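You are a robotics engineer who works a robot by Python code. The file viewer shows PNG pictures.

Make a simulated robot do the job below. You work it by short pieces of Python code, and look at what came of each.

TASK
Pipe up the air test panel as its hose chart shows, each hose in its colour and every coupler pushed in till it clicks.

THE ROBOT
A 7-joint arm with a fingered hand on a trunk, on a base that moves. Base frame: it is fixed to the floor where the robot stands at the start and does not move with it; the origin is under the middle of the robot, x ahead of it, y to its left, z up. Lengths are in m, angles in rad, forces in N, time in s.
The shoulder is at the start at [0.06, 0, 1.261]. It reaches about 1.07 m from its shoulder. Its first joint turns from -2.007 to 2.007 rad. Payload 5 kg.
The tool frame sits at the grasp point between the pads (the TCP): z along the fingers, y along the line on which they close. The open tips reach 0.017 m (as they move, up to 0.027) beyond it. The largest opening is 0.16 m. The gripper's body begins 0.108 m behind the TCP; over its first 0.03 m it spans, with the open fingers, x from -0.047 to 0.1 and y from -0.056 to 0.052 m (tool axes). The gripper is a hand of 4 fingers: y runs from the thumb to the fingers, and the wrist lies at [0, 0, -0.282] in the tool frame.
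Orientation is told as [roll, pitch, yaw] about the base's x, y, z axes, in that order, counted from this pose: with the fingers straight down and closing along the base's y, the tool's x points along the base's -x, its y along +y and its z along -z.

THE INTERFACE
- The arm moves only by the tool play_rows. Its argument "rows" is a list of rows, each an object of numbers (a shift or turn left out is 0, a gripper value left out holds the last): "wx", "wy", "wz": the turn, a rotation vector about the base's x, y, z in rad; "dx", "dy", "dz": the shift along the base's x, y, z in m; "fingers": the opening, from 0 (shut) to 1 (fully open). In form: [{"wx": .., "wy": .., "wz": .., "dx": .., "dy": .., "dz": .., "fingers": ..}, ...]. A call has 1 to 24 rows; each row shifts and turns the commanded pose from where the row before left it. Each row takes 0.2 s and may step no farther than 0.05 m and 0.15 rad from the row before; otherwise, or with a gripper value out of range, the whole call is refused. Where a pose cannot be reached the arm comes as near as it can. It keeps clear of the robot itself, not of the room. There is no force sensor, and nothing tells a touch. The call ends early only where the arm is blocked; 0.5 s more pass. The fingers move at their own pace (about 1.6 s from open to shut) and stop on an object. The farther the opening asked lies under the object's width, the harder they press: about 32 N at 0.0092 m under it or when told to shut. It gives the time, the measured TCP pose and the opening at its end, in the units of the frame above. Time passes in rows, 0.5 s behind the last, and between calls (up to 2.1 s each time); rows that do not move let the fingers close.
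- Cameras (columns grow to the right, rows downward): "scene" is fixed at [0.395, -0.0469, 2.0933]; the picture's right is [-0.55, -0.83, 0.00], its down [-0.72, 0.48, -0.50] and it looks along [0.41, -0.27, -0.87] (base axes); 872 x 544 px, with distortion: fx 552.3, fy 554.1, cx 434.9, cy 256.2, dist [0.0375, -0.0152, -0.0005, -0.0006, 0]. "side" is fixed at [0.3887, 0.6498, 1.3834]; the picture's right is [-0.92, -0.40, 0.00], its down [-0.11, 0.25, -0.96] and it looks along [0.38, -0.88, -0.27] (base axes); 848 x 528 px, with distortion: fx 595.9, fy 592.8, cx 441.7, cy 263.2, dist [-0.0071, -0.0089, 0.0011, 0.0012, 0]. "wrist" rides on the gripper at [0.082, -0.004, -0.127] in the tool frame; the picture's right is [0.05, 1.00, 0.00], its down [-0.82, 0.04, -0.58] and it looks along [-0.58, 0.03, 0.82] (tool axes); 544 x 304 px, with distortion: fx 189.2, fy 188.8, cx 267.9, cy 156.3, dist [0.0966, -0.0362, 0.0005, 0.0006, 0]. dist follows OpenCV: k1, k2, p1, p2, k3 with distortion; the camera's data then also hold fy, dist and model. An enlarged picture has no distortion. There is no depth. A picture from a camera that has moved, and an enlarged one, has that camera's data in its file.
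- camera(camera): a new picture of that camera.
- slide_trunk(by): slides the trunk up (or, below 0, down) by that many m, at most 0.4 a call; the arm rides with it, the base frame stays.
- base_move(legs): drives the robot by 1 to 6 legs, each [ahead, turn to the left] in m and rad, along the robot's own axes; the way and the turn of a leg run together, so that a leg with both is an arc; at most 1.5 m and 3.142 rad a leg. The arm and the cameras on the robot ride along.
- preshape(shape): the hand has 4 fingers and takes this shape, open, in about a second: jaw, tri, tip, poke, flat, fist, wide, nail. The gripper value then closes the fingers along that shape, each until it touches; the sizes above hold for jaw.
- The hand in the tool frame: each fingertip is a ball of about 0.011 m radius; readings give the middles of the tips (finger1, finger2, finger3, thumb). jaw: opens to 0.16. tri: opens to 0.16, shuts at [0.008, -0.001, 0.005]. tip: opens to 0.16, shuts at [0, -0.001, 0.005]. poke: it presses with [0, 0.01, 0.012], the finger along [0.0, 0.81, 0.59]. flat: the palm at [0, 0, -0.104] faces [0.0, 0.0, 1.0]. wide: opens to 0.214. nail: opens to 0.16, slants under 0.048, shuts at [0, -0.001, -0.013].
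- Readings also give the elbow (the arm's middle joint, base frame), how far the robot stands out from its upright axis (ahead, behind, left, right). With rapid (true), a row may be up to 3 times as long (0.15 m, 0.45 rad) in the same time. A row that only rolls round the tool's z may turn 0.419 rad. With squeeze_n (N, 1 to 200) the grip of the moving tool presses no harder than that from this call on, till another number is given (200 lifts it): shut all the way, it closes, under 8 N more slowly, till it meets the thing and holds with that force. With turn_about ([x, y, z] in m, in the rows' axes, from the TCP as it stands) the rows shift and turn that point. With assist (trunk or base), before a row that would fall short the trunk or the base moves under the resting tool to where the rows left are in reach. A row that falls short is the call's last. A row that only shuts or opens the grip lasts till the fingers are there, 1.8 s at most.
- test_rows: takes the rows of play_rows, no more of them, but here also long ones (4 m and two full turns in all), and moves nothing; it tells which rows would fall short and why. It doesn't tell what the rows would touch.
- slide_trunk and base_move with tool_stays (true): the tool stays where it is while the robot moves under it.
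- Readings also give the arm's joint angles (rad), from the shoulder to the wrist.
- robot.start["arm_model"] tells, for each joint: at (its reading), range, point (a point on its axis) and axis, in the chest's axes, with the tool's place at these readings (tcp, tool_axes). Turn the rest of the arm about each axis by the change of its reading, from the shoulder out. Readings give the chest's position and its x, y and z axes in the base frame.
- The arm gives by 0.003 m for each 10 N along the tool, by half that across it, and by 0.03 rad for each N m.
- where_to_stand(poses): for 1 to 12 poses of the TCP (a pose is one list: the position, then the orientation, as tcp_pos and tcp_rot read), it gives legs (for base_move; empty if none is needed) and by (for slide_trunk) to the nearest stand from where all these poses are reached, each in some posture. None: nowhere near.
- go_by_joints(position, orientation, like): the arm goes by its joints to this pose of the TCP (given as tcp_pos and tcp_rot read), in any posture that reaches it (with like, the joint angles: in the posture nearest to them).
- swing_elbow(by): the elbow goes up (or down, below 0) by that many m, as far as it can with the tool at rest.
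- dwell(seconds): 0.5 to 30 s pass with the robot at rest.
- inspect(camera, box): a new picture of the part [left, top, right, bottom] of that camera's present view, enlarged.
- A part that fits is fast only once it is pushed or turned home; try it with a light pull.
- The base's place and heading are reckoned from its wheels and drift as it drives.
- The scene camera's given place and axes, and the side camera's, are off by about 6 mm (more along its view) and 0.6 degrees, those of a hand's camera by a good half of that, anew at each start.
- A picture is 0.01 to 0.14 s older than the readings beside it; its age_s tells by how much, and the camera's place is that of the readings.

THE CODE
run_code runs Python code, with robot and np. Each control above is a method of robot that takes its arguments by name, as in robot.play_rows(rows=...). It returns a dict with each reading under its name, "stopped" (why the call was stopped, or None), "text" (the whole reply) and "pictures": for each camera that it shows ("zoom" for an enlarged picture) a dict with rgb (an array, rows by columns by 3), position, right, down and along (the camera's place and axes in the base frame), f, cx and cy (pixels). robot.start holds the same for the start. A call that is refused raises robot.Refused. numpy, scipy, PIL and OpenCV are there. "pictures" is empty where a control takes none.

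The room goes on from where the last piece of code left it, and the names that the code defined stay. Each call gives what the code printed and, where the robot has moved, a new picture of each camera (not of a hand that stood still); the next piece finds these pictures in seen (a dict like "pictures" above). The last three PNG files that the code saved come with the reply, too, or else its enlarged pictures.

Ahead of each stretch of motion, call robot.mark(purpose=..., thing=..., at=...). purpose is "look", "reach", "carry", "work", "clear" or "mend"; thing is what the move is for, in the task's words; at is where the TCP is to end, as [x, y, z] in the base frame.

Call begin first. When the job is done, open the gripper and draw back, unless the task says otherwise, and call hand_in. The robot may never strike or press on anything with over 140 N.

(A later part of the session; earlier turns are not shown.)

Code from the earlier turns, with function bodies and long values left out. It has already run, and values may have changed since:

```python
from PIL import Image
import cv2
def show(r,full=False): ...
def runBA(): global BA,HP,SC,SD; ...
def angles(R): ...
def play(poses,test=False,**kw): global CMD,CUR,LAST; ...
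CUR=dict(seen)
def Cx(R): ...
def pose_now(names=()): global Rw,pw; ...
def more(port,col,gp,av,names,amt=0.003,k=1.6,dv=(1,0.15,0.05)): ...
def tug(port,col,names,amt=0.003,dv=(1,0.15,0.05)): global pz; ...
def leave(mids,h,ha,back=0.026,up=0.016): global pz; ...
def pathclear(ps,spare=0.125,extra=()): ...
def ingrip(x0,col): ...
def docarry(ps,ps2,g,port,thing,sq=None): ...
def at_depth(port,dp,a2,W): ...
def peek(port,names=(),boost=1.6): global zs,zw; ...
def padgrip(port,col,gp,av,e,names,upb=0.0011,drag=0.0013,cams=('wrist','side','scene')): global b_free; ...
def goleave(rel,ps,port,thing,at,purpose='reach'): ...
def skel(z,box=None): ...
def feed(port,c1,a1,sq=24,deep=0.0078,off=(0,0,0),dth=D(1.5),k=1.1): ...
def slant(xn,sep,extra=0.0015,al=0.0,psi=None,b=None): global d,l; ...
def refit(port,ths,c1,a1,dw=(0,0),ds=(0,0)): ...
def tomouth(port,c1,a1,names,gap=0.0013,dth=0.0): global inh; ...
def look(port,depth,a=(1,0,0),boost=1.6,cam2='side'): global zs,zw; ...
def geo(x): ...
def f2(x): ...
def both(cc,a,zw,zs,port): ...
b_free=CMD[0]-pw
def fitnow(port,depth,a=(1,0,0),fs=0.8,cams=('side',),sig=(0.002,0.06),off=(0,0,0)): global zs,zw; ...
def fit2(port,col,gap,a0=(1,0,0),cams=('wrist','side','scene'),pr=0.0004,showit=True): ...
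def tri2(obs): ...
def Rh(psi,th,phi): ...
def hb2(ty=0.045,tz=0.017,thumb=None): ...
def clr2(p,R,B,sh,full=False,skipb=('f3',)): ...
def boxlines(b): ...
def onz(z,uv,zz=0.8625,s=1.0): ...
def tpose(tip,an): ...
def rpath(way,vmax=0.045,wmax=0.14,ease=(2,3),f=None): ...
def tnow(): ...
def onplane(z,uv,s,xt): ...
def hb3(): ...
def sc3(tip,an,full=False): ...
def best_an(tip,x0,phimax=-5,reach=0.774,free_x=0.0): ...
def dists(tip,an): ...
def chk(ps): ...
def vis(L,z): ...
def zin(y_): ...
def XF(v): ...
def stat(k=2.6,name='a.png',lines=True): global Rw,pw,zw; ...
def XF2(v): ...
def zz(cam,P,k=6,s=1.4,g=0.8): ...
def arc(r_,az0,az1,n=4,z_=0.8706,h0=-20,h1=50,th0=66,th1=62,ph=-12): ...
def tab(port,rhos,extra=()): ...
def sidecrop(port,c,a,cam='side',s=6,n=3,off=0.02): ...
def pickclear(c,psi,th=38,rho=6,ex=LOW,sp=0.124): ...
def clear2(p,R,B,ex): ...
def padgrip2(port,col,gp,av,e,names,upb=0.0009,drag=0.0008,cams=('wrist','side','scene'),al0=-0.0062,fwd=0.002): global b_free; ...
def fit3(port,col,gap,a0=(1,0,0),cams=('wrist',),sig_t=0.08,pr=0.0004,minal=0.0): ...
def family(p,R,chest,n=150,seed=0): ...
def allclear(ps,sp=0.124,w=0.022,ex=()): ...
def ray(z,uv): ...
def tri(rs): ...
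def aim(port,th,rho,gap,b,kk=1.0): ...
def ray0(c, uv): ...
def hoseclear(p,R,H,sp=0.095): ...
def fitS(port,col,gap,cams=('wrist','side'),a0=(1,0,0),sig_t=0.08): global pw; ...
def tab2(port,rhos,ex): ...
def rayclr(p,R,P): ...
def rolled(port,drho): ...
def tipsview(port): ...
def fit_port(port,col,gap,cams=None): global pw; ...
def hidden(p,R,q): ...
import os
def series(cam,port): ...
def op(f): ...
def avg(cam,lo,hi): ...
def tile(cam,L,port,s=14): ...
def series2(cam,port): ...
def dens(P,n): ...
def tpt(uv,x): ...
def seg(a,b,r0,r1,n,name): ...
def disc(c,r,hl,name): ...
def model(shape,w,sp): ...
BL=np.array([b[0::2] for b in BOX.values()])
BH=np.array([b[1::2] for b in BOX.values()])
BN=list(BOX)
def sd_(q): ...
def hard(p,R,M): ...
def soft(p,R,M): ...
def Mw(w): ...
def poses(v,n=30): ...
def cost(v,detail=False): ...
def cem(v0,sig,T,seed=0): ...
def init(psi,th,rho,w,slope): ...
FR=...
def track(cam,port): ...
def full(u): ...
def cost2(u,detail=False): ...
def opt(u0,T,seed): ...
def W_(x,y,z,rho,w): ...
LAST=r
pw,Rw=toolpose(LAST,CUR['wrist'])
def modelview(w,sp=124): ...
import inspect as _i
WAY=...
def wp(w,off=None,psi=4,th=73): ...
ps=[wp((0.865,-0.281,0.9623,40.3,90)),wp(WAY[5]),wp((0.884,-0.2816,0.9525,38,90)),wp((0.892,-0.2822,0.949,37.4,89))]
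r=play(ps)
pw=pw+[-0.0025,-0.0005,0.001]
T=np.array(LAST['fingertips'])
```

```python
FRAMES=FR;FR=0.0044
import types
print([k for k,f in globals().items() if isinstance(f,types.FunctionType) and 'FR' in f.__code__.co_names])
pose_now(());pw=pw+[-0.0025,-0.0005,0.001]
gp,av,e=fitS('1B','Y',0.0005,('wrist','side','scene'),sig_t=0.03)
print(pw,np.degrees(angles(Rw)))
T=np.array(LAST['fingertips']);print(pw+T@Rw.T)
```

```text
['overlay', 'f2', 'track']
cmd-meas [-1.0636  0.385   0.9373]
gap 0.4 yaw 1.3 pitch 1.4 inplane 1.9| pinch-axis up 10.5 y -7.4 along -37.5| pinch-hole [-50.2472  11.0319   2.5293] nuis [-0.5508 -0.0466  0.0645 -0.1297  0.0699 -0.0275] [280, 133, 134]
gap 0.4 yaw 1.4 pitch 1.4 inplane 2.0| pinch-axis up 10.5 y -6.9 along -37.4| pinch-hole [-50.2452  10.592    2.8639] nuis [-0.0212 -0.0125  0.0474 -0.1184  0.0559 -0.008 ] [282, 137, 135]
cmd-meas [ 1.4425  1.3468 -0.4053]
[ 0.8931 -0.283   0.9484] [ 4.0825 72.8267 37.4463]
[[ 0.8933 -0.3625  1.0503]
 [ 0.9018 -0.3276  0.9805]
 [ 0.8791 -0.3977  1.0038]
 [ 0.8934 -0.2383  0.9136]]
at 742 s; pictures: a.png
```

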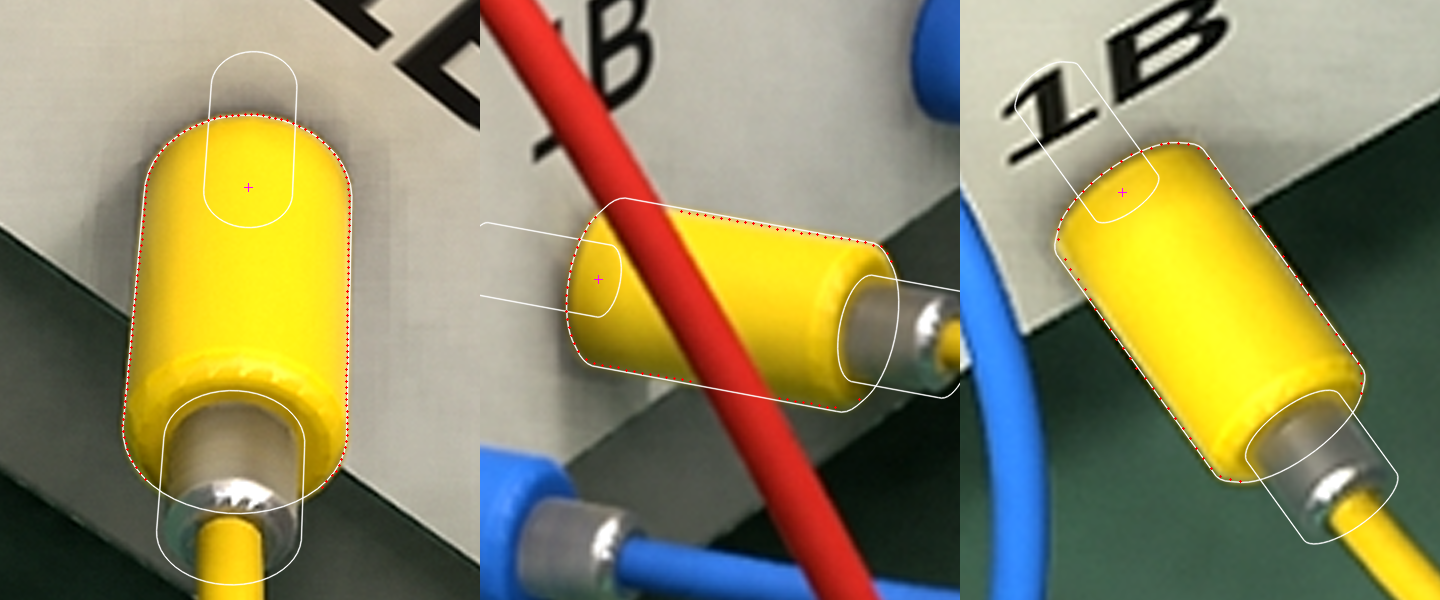

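```python
FR=0.004
OFF=np.array([0.0015,0.0013,-0.0004])
ps=[wp((0.903,-0.2835,0.946,37,84)),wp((0.910,-0.2865,0.946,37.2,70)),wp((0.915,-0.289,0.946,37.5,56)),wp((0.918,-0.2912,0.9455,37.8,44))]
r=play(ps);show(r)
pose_now(());pw=pw+[-0.0025,-0.0008,0.0012]
gp,av,e=fitS('1B','Y',0.0005,('wrist','side'),sig_t=0.03)
os.rename('a.png','f.png') if 'os' in globals() else None
modelview(r['width']*1000)
Image.fromarray(cv2.resize(CUR['wrist']['rgb'],None,fx=2,fy=2,interpolation=cv2.INTER_CUBIC)).save('w.png')
print(hard(pw,Rw,Mw(r['width']*1000)))
```

```text
t 743.4 stop None tcp [ 0.9199 -0.2893  0.9457] rot [ 1.214  0.856 -1.96 ] w 0.0529
 tips [[0.0297, 0.1249, -0.0148], [-0.0002, 0.0363, 0.0062], [-0.03, 0.1207, -0.0123], [-0.0003, -0.0394, 0.0045]]
 q [-0.178, 1.702, -1.136, 1.234, 0.321, -1.08, 2.354] elbow [0.4451, 0.0354, 1.1779] chest [0.0018, -0.0008, 1.2476]
cmd-meas [-0.6992 -0.7951 -0.0267]
gap 0.5 yaw 1.2 pitch 1.2 inplane 1.7| pinch-axis up 3.2 y -3.4 along -12.6| pinch-hole [-25.1352   4.0644  -0.2228] nuis [ 0.239  -0.6022  0.0397 -0.1304] [321, 139]
gap 0.5 yaw 1.3 pitch 1.3 inplane 1.8| pinch-axis up 2.8 y -3.6 along -13.1| pinch-hole [-25.608    3.9677  -0.6551] nuis [-0.0018 -0.0513  0.0385 -0.1383] [322, 138]
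cmd-meas [ 2.3124  0.1267 -0.772 ]
(7.8, 'thk', '1A')
at 744 s; pictures: scene, wrist, side, f.png, a.png, w.png
```

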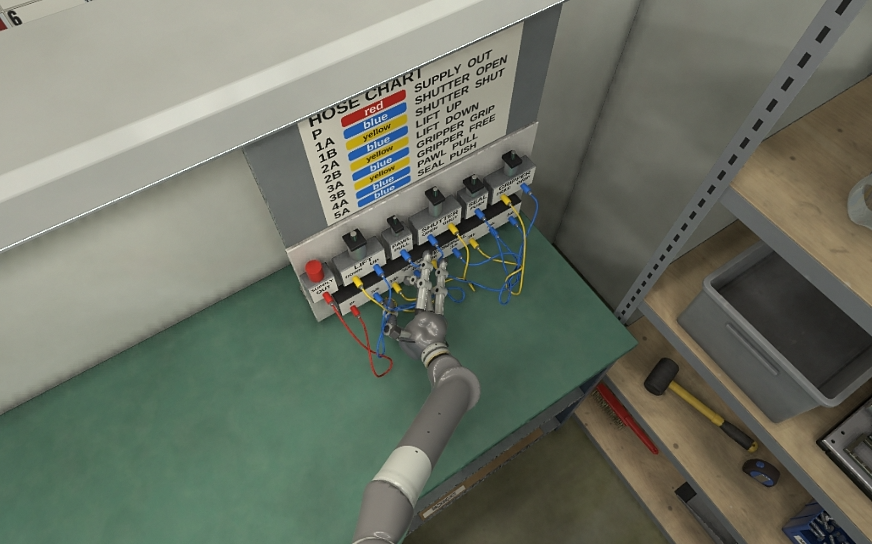

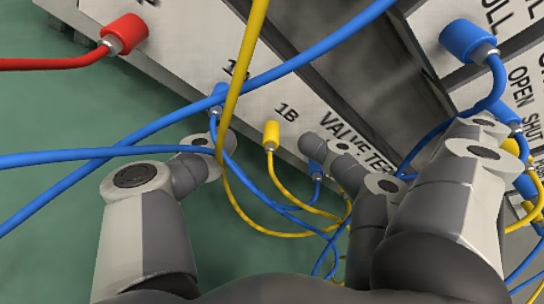

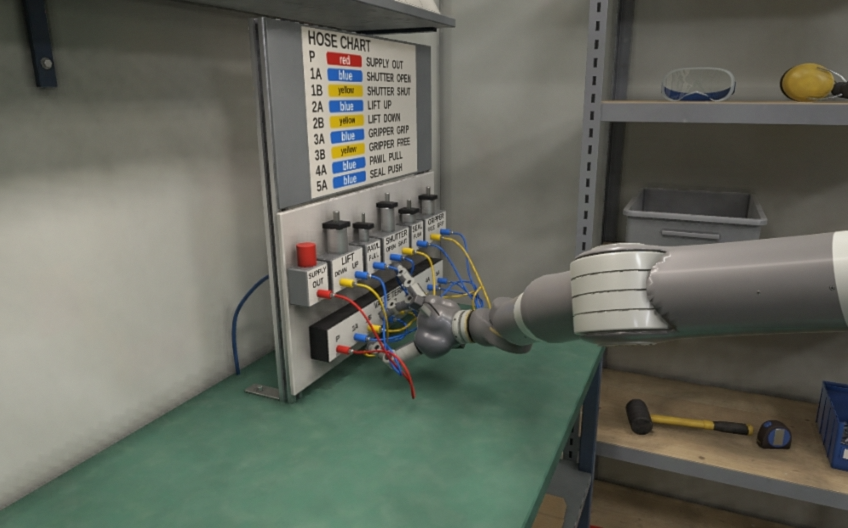

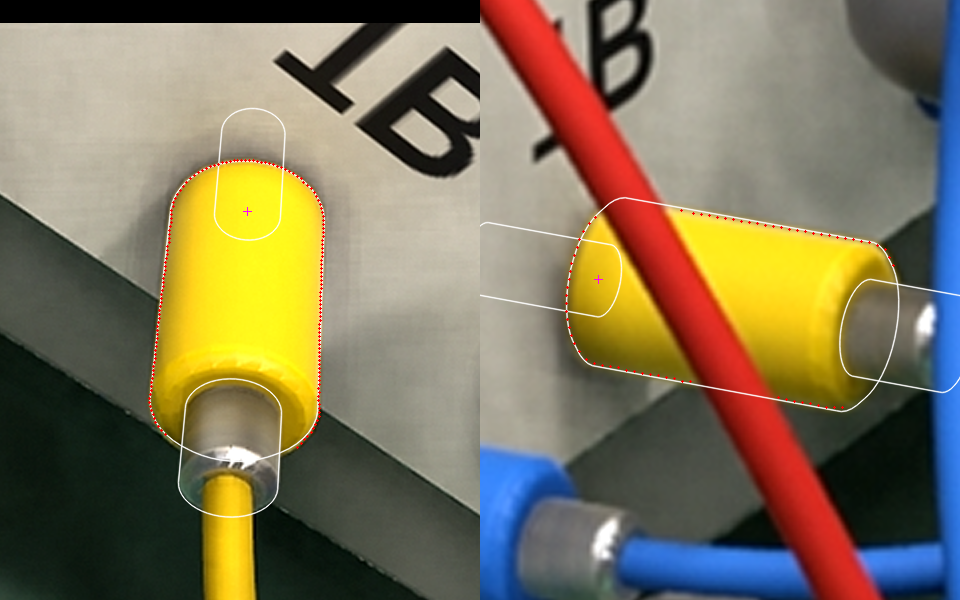

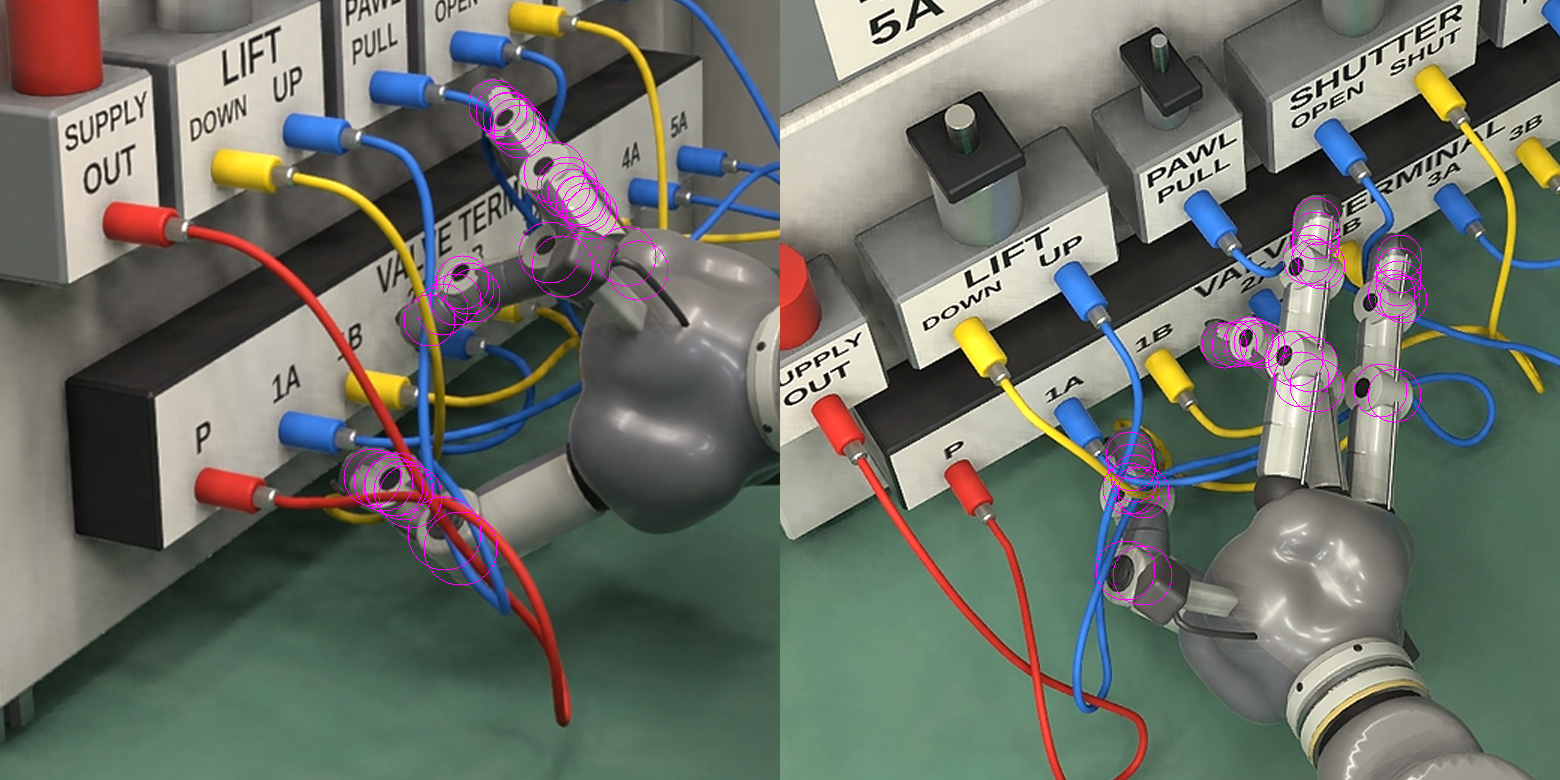

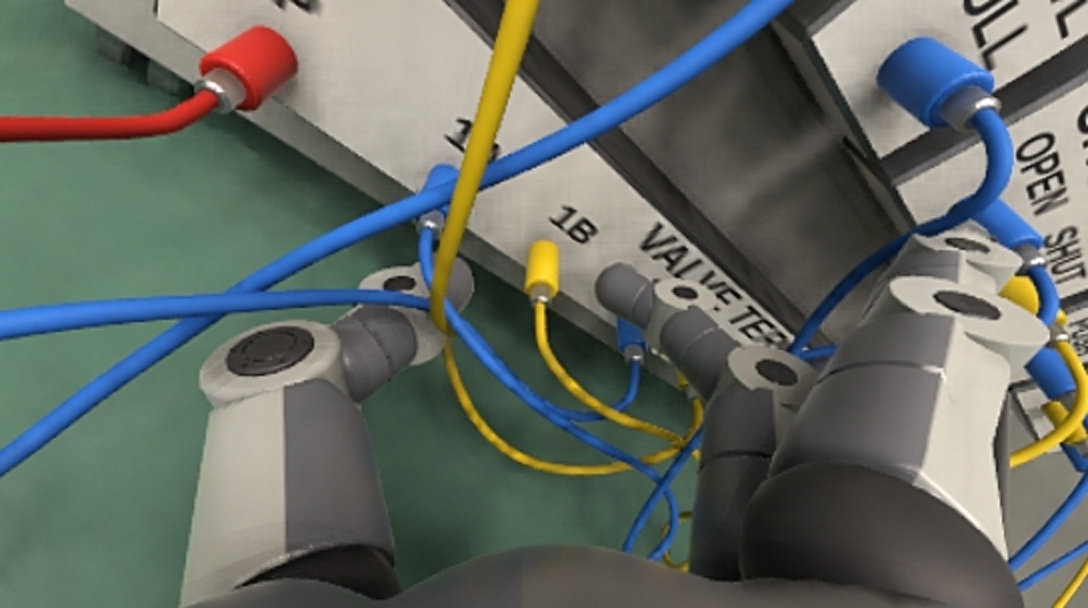

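```python
rr_=robot.camera(camera='wrist');print(rr_['text'][:1500])
T=np.array(LAST['fingertips']);print(pw+T@Rw.T)
Pt=pw+Rw@T[3];Pf=pw+Rw@T[2]
a=zz('side',Pt,6,1.0);b=zz('scene',Pt,6,1.0)
c=zz('side',Pf+[0,0.02,0.01],6,1.0);d=zz('scene',Pf,6,1.0)
Image.fromarray(np.hstack([np.vstack([a[:, :840],b[:, :840]]),np.vstack([c[:, :840],d[:, :840]])])).save('a.png')
z=robot.inspect(camera='wrist',box=[150,85,330,205])['pictures']['zoom'];Image.fromarray(cv2.resize(z['rgb'],None,fx=2,fy=2,interpolation=cv2.INTER_CUBIC)).save('w.png')
```

```text
taken
[[ 0.9169 -0.3688  1.0483]
 [ 0.9251 -0.3194  0.9666]
 [ 0.9042 -0.4019  1.0001]
 [ 0.9194 -0.2597  0.9204]]
at 744 s; pictures: a.png, w.png
```

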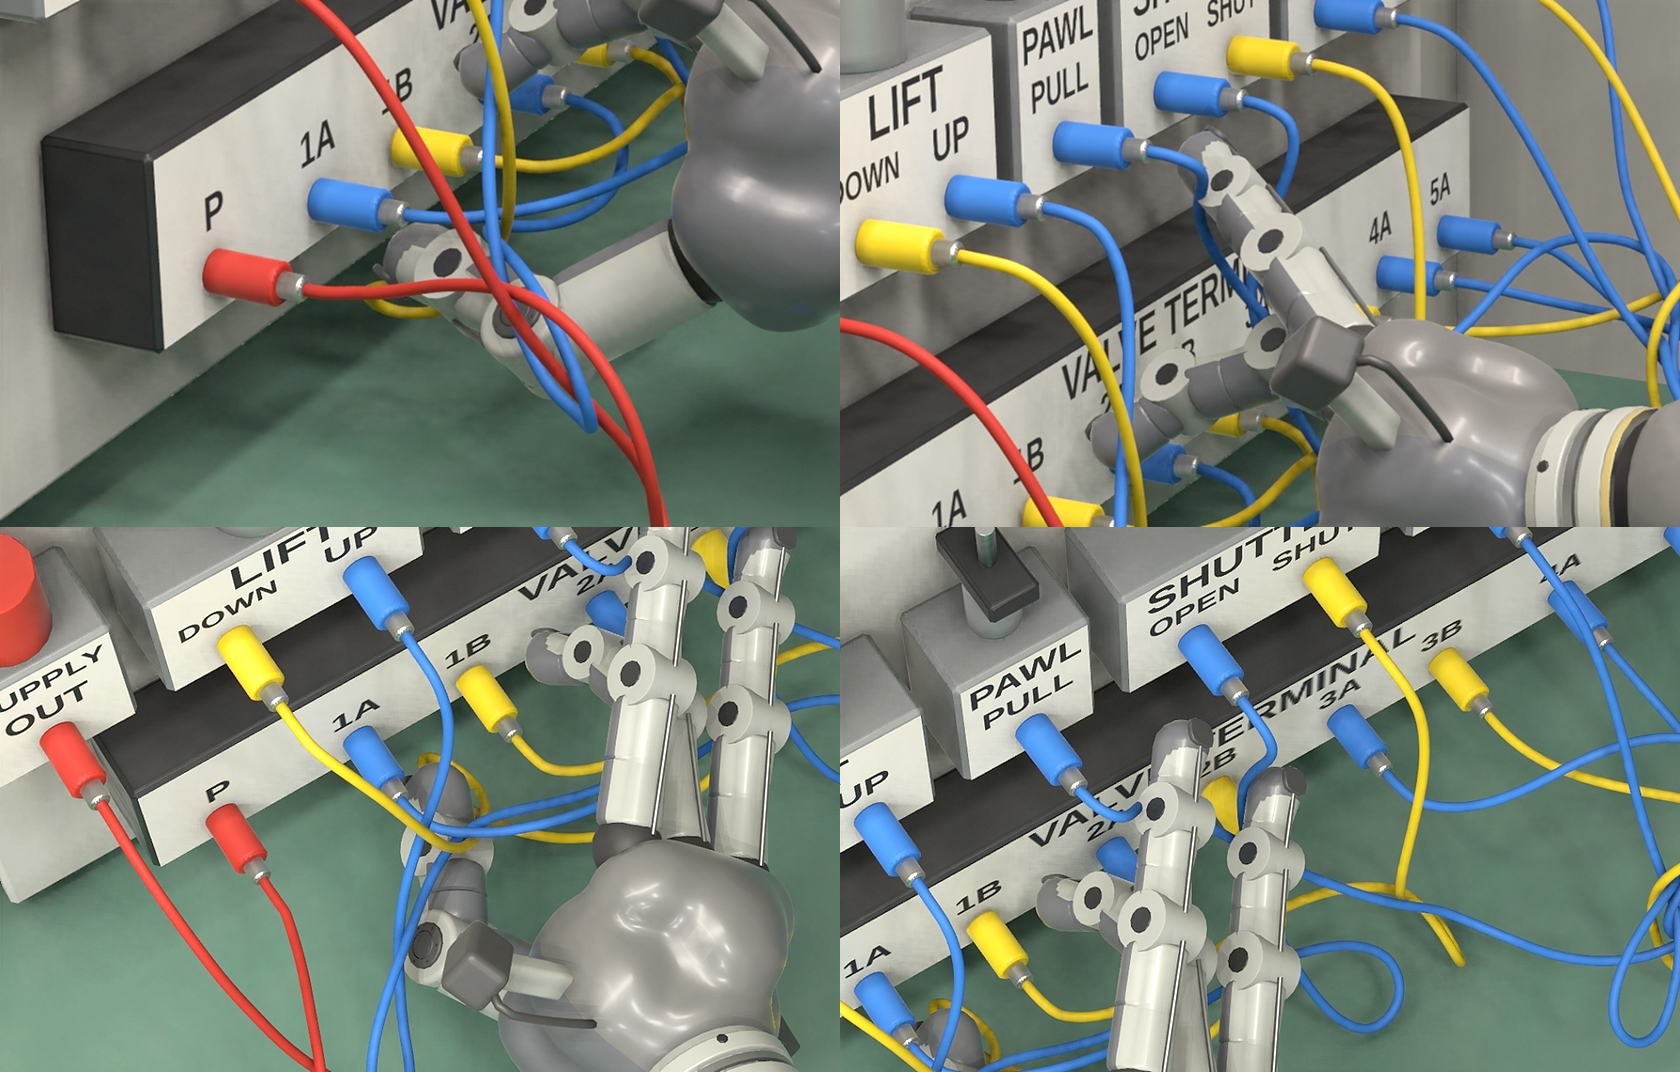

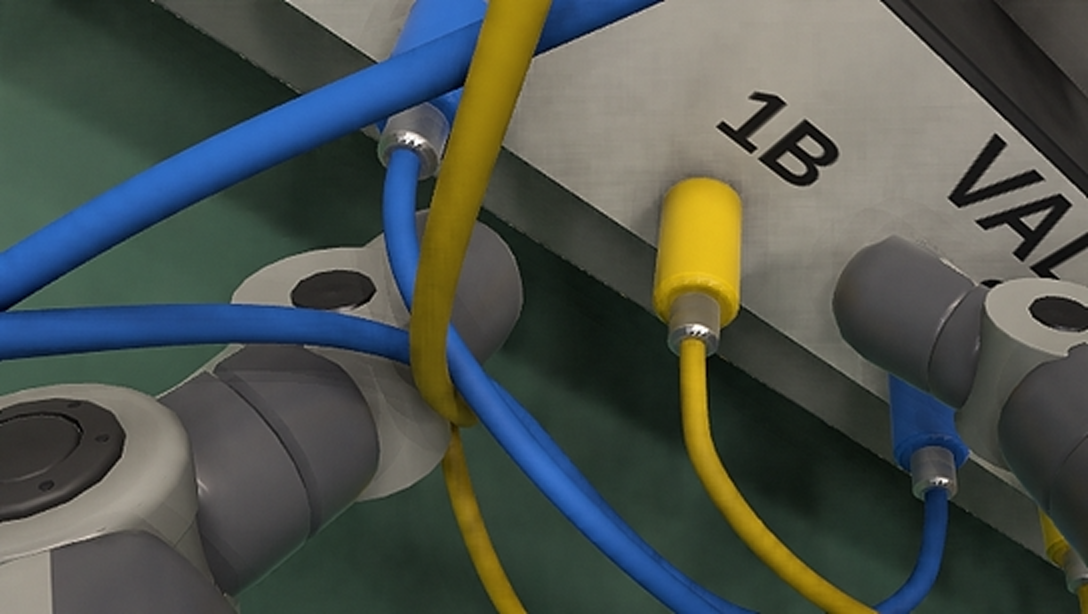

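```python
print([k for k in rr_.keys()])
print({k:v for k,v in rr_.items() if k not in('pictures','text')})
a=rr_['pictures']['wrist']['rgb'];b=CUR['wrist']['rgb']
a2=robot.camera(camera='wrist')['pictures']['wrist']['rgb']
Image.fromarray(cv2.resize(np.vstack([b[100:220,150:420],a[100:220,150:420],a2[100:220,150:420]]),None,fx=3,fy=3,interpolation=cv2.INTER_CUBIC)).save('a.png')
print(LAST['text'])
```

```text
['stopped', 'text', 'taken', 'pictures']
{'stopped': None, 'taken': ''}
time: 743.4
tcp_pos: [0.9199, -0.2893, 0.9457]
tcp_rot: [1.214, 0.856, -1.96]
width: 0.0529
shape: tip
fingertips: [[0.0297, 0.1249, -0.0148], [-0.0002, 0.0363, 0.0062], [-0.03, 0.1207, -0.0123], [-0.0003, -0.0394, 0.0045]]
joint angles: [-0.178, 1.702, -1.136, 1.234, 0.321, -1.08, 2.354]
elbow: [0.4451, 0.0354, 1.1779]
joints allow a turn about the tool's z of: [3.491, -1.047]
trunk travel left (down, up): [-0.855, 0.135]
robot x, y, heading: [0.0033, 0.003, 0.005]
stands out: [0.94, 0.302, 0.345, 0.425]
chest position: [0.0018, -0.0008, 1.2476]
chest axes: [[1.0, 0.0071, 0.0], [-0.0071, 1.0, 0.0], [0.0, 0.0, 1.0]]
at 744 s; pictures: a.png
```

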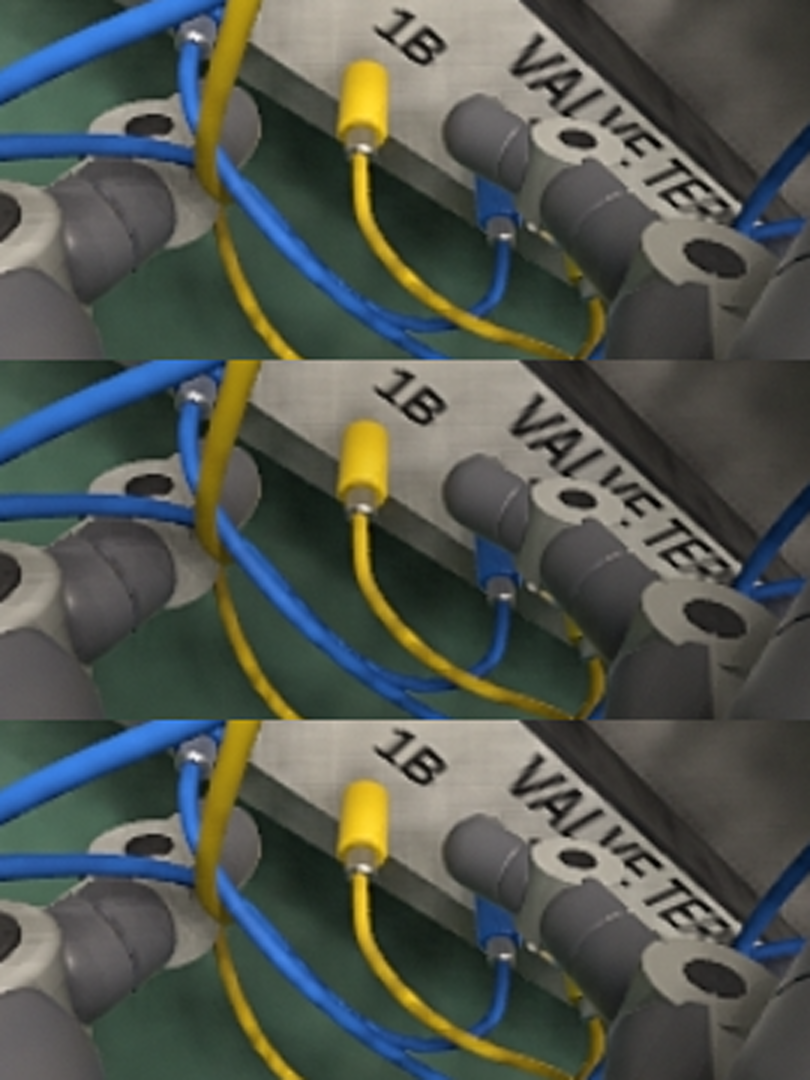

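```python
OFF=np.array([0.0022,0.0003,-0.0007])
ps=[wp((0.9205,-0.2925,0.946,38,38)),wp((0.923,-0.2938,0.9463,38,30)),wp((0.9235,-0.294,0.9465,38,24))]
r=play(ps,squeeze_n=12);show(r)
pose_now(());pw=pw+[-0.0028,-0.0008,0.0008]
gp,av,e=fitS('1B','Y',0.0005,('wrist','side'),sig_t=0.03)
os.rename('a.png','f.png')
modelview(r['width']*1000)
z=robot.inspect(camera='wrist',box=[170,85,350,205])['pictures']['zoom'];Image.fromarray(cv2.resize(z['rgb'],None,fx=2,fy=2,interpolation=cv2.INTER_CUBIC)).save('w.png')
print(hard(pw,Rw,Mw(r['width']*1000)))
```

```text
t 745.2 stop None tcp [ 0.9266 -0.2926  0.9457] rot [ 1.211  0.858 -1.961] w 0.0235
 tips [[0.0297, 0.1249, -0.0148], [0.0003, 0.0204, 0.006], [-0.03, 0.1238, -0.0146], [0.0, -0.0252, 0.0042]]
 q [-0.159, 1.703, -1.14, 1.199, 0.307, -1.059, 2.354] elbow [0.44, 0.0261, 1.1789] chest [0.0019, -0.0008, 1.2476]
cmd-meas [-0.8921 -0.3674 -0.2254]
gap 0.6 yaw 0.9 pitch 0.5 inplane 0.9| pinch-axis up 0.9 y -0.7 along -6.6| pinch-hole [-19.2335   0.786    0.1107] nuis [-0.2271 -0.4108 -0.0128 -0.0229] [336, 144]
gap 0.6 yaw 0.8 pitch 0.3 inplane 0.8| pinch-axis up 0.6 y -0.5 along -6.9| pinch-hole [-19.5307   0.4249   0.0698] nuis [-0.0202 -0.008  -0.0135 -0.0601] [336, 139]
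cmd-meas [ 2.2098  0.8127 -0.994 ]
(6.9, 'thk', '1A')
at 745 s; pictures: scene, wrist, side, f.png, a.png, w.png
```

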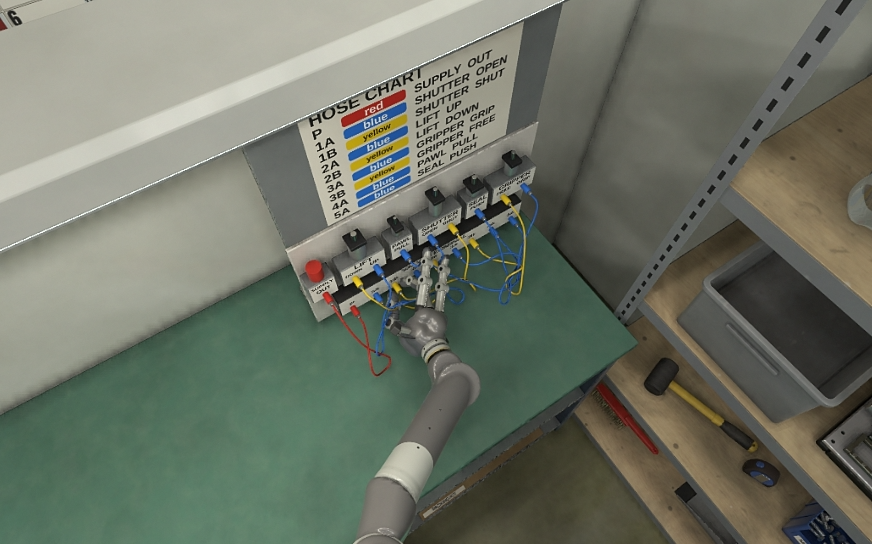

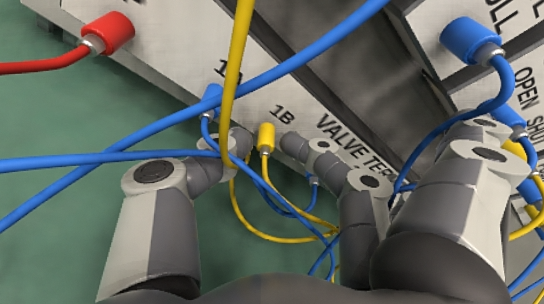

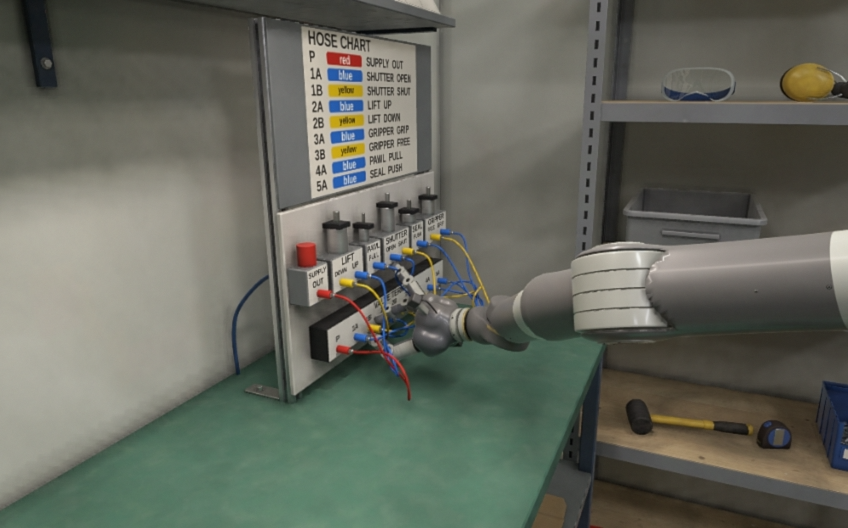

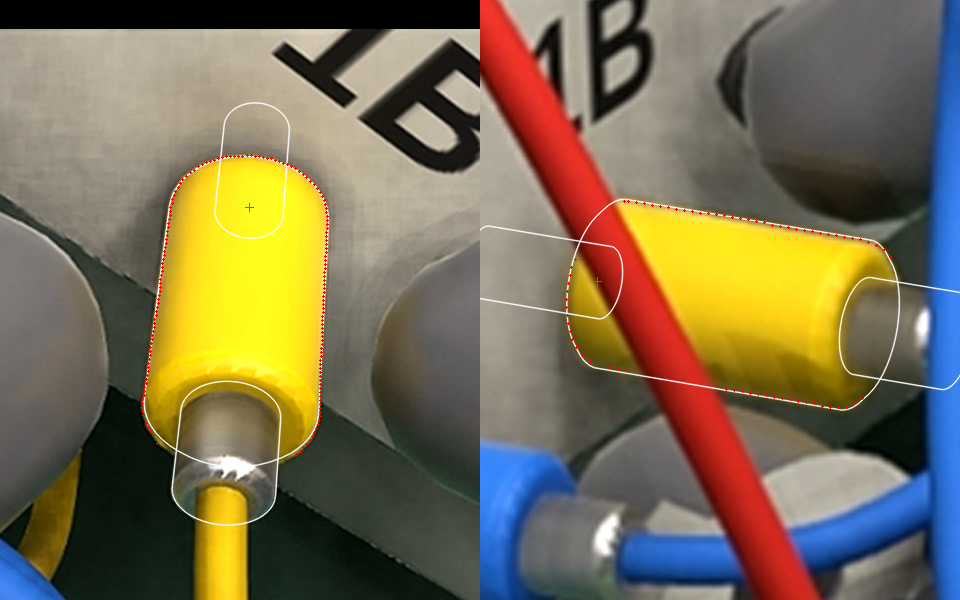

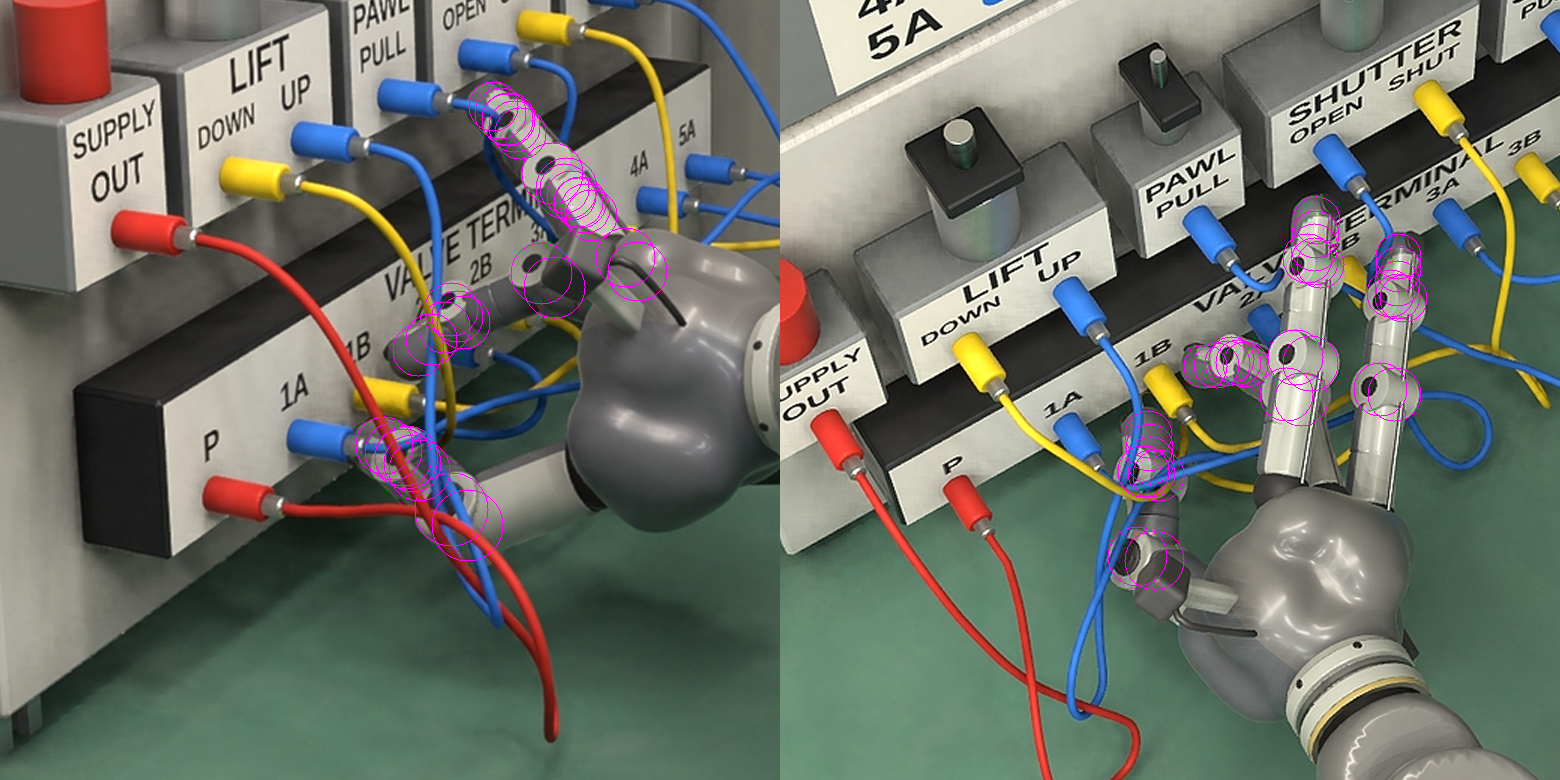

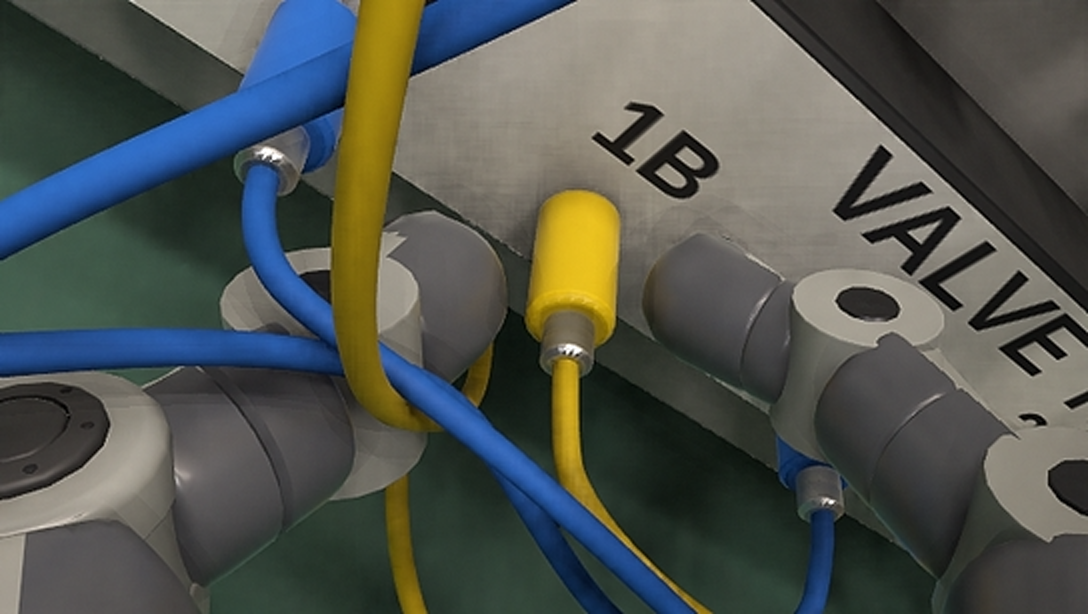

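```python
names=();FC=('wrist','side')
gp,av,e=padgrip2('1B','Y',gp,av,e,names,upb=0.0004,drag=0.0003,cams=FC,al0=-0.0064,fwd=0.001)
os.rename('a.png','f.png')
z=robot.inspect(camera='wrist',box=[170,85,350,205])['pictures']['zoom'];Image.fromarray(cv2.resize(z['rgb'],None,fx=2,fy=2,interpolation=cv2.INTER_CUBIC)).save('w.png')
print(b_free,pw)
```

```text
t 747.2 stop None tcp [ 0.9275 -0.2941  0.9461] rot [ 1.213  0.856 -1.96 ] w 0.0072
 tips [[0.03, 0.1094, -0.0045], [-0.0001, 0.0132, 0.006], [-0.0303, 0.107, -0.0022], [-0.0003, -0.017, 0.0046]]
 q [-0.157, 1.705, -1.141, 1.19, 0.307, -1.051, 2.349] elbow [0.4429, 0.0242, 1.1759] chest [0.0017, -0.0006, 1.2476]
cmd-meas [-0.3688  0.0377  0.6699]
gap 0.8 yaw 2.0 pitch -1.8 inplane -0.2| pinch-axis up -1.2 y -2.0 along -3.9| pinch-hole [-16.8202   0.1854  -1.582 ] nuis [-0.96   -0.2566  0.043  -0.2563] [155, 40]
gap 0.9 yaw 1.5 pitch -2.7 inplane -1.3| pinch-axis up -1.7 y -1.1 along -4.0| pinch-hole [-16.952   -0.6579  -1.0731] nuis [-0.0482  0.0486  0.0491 -0.176 ] [149, 43]
cmd-meas [1.223  0.8949 0.1073]
[ 0.0022  0.0008 -0.001 ] [ 0.926  -0.295   0.9457]
at 748 s; pictures: scene, wrist, side, f.png, w.png
```

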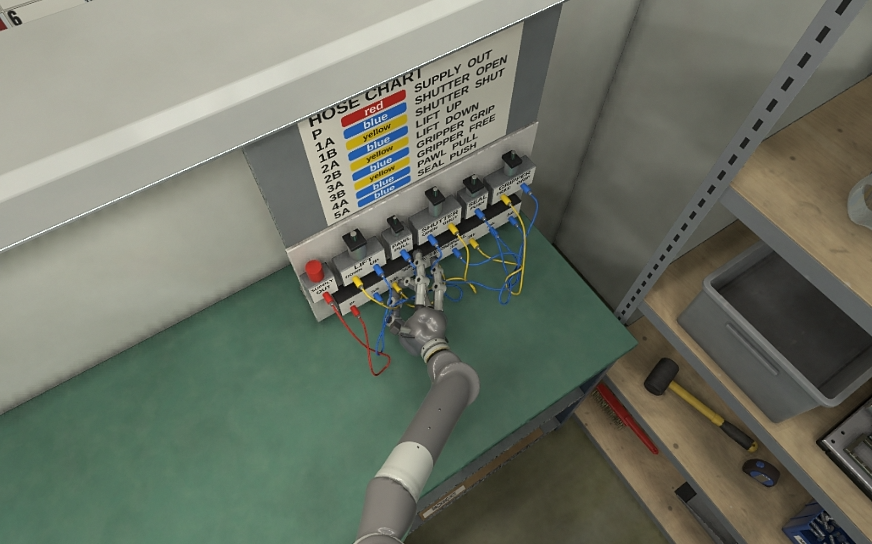

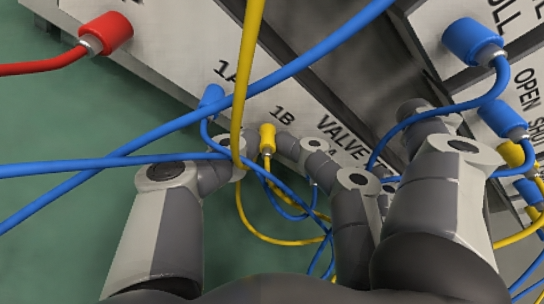

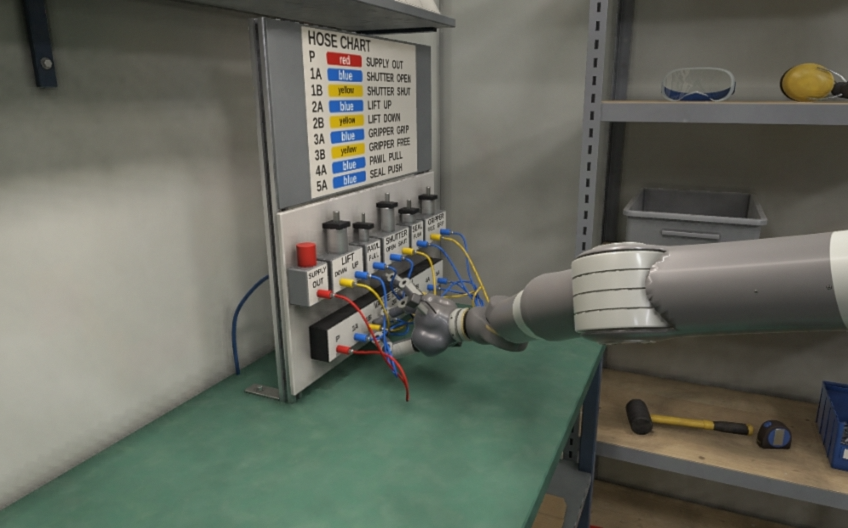

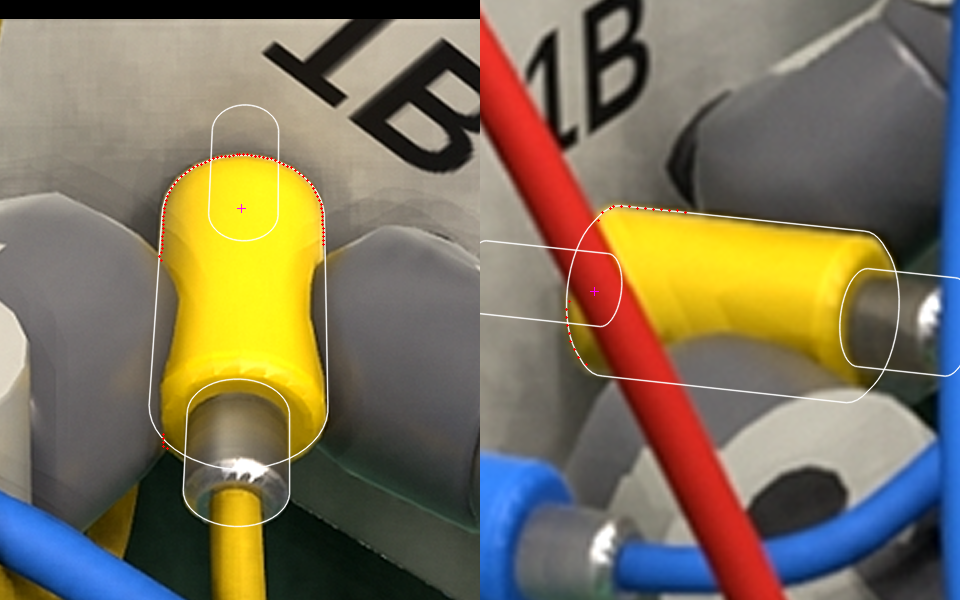

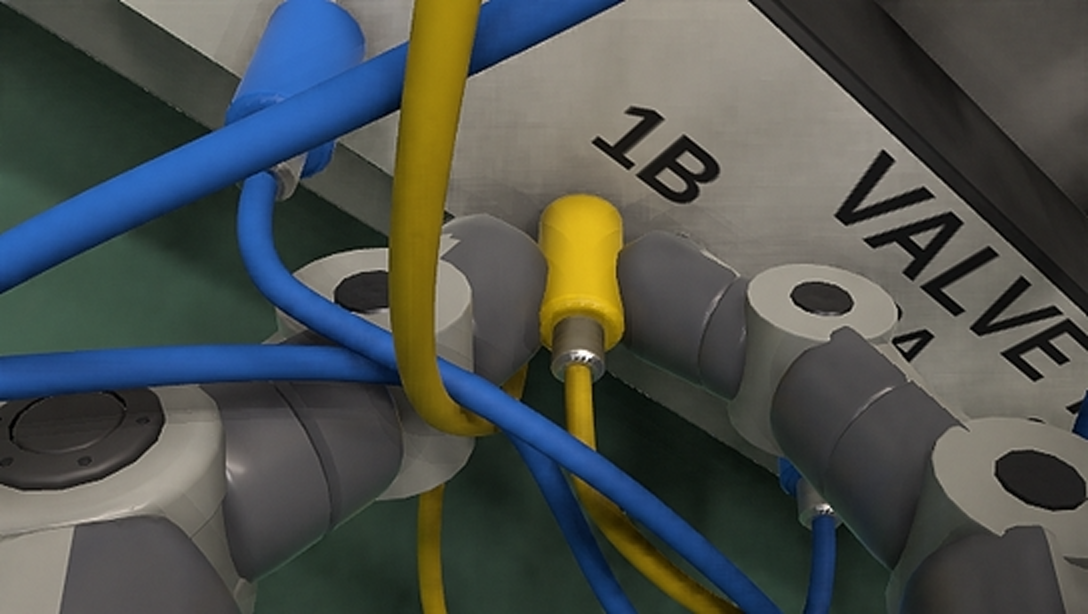

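```python
T=np.array(LAST['fingertips']);Pw=pw+T@Rw.T;print(Pw)
for n in ['PULL','OPEN','SHUT','UP','2A','2B','3A']: print(n,HP[n])
for n,l,h in zip(BN,BL,BH): print(n,l,h)
Mx=(['f1','f2','f3','th'],T,np.array([.011,.011,.011,.012]))
for i in range(4):
    for dx in (0,0.003): print(hard(pw+[dx,0,0],Rw,([Mx[0][i]],T[i:i+1],Mx[2][i:i+1])))
Pf=(Pw[0]+Pw[2])/2
c=zz('side',Pf+[0,0.02,0.0],6,1.0);d=zz('scene',Pf,6,1.0)
a=zz('side',Pw[3],6,1.0);b=zz('scene',Pw[3],6,1.0)
Image.fromarray(np.hstack([np.vstack([a[:, :840],b[:, :840]]),np.vstack([c[:, :840],d[:, :840]])])).save('a.png')
z=robot.inspect(camera='wrist',box=[340,20,544,220])['pictures']['zoom'];Image.fromarray(cv2.resize(z['rgb'],None,fx=2,fy=2,interpolation=cv2.INTER_CUBIC)).save('w.png')
```

```text
[[ 0.9351 -0.3624  1.0366]
 [ 0.9325 -0.3061  0.9524]
 [ 0.9221 -0.3973  0.9891]
 [ 0.9294 -0.2823  0.934 ]]
PULL [ 0.948  -0.3233  1.0639]
OPEN [ 0.9481 -0.3932  1.0639]
SHUT [ 0.9481 -0.4482  1.0639]
UP [ 0.9479 -0.2564  1.0639]
2A [ 0.9479 -0.3534  0.9442]
2B [ 0.948  -0.4033  0.9442]
3A [ 0.948  -0.4633  0.9442]
term [ 0.948 -0.661  0.929] [ 0.99  -0.157  0.992]
board [ 0.9875 -0.7     0.86  ] [ 1.03 -0.1   1.6 ]
sup [ 0.948 -0.166  1.05 ] [ 0.99  -0.107  1.113]
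lift [ 0.948 -0.286  1.05 ] [ 0.99  -0.177  1.113]
pawl [ 0.948 -0.352  1.05 ] [ 0.99  -0.296  1.113]
shut [ 0.948 -0.477  1.05 ] [ 0.99  -0.364  1.113]
seal [ 0.948 -0.549  1.05 ] [ 0.99  -0.491  1.113]
grip [ 0.948 -0.681  1.05 ] [ 0.99  -0.563  1.113]
clcap [ 0.95   -0.2488  1.158 ] [ 0.986  -0.2132  1.167 ]
cpcap [ 0.95  -0.334  1.137] [ 0.986 -0.312  1.146]
cshcap [ 0.95  -0.434  1.163] [ 0.986 -0.406  1.172]
csecap [ 0.95   -0.5345  1.133 ] [ 0.986  -0.5035  1.142 ]
cgcap [ 0.95   -0.6365  1.148 ] [ 0.986  -0.6055  1.157 ]
wall [ 1.18 -1.    0.  ] [1.3 1.5 2. ]
upright [ 0.598 -0.79   0.   ] [ 0.64  -0.745  2.2  ]
shelf [-0.3   -1.1    0.905] [ 0.62  -0.746  0.948]
bin [ 0.1  -1.1   0.94] [ 0.53 -0.76  1.2 ]
bench [ 0.535 -0.711  0.8  ] [1.18   1.1    0.8605]
(7.7, 'f1', 'shut')
(5.8, 'f1', 'shut')
(4.5, 'f2', 'term')
(1.5, 'f2', 'term')
(14.9, 'f3', 'term')
(11.9, 'f3', 'term')
(6.6, 'th', 'term')
(3.6, 'th', 'term')
at 748 s; pictures: a.png, w.png
```

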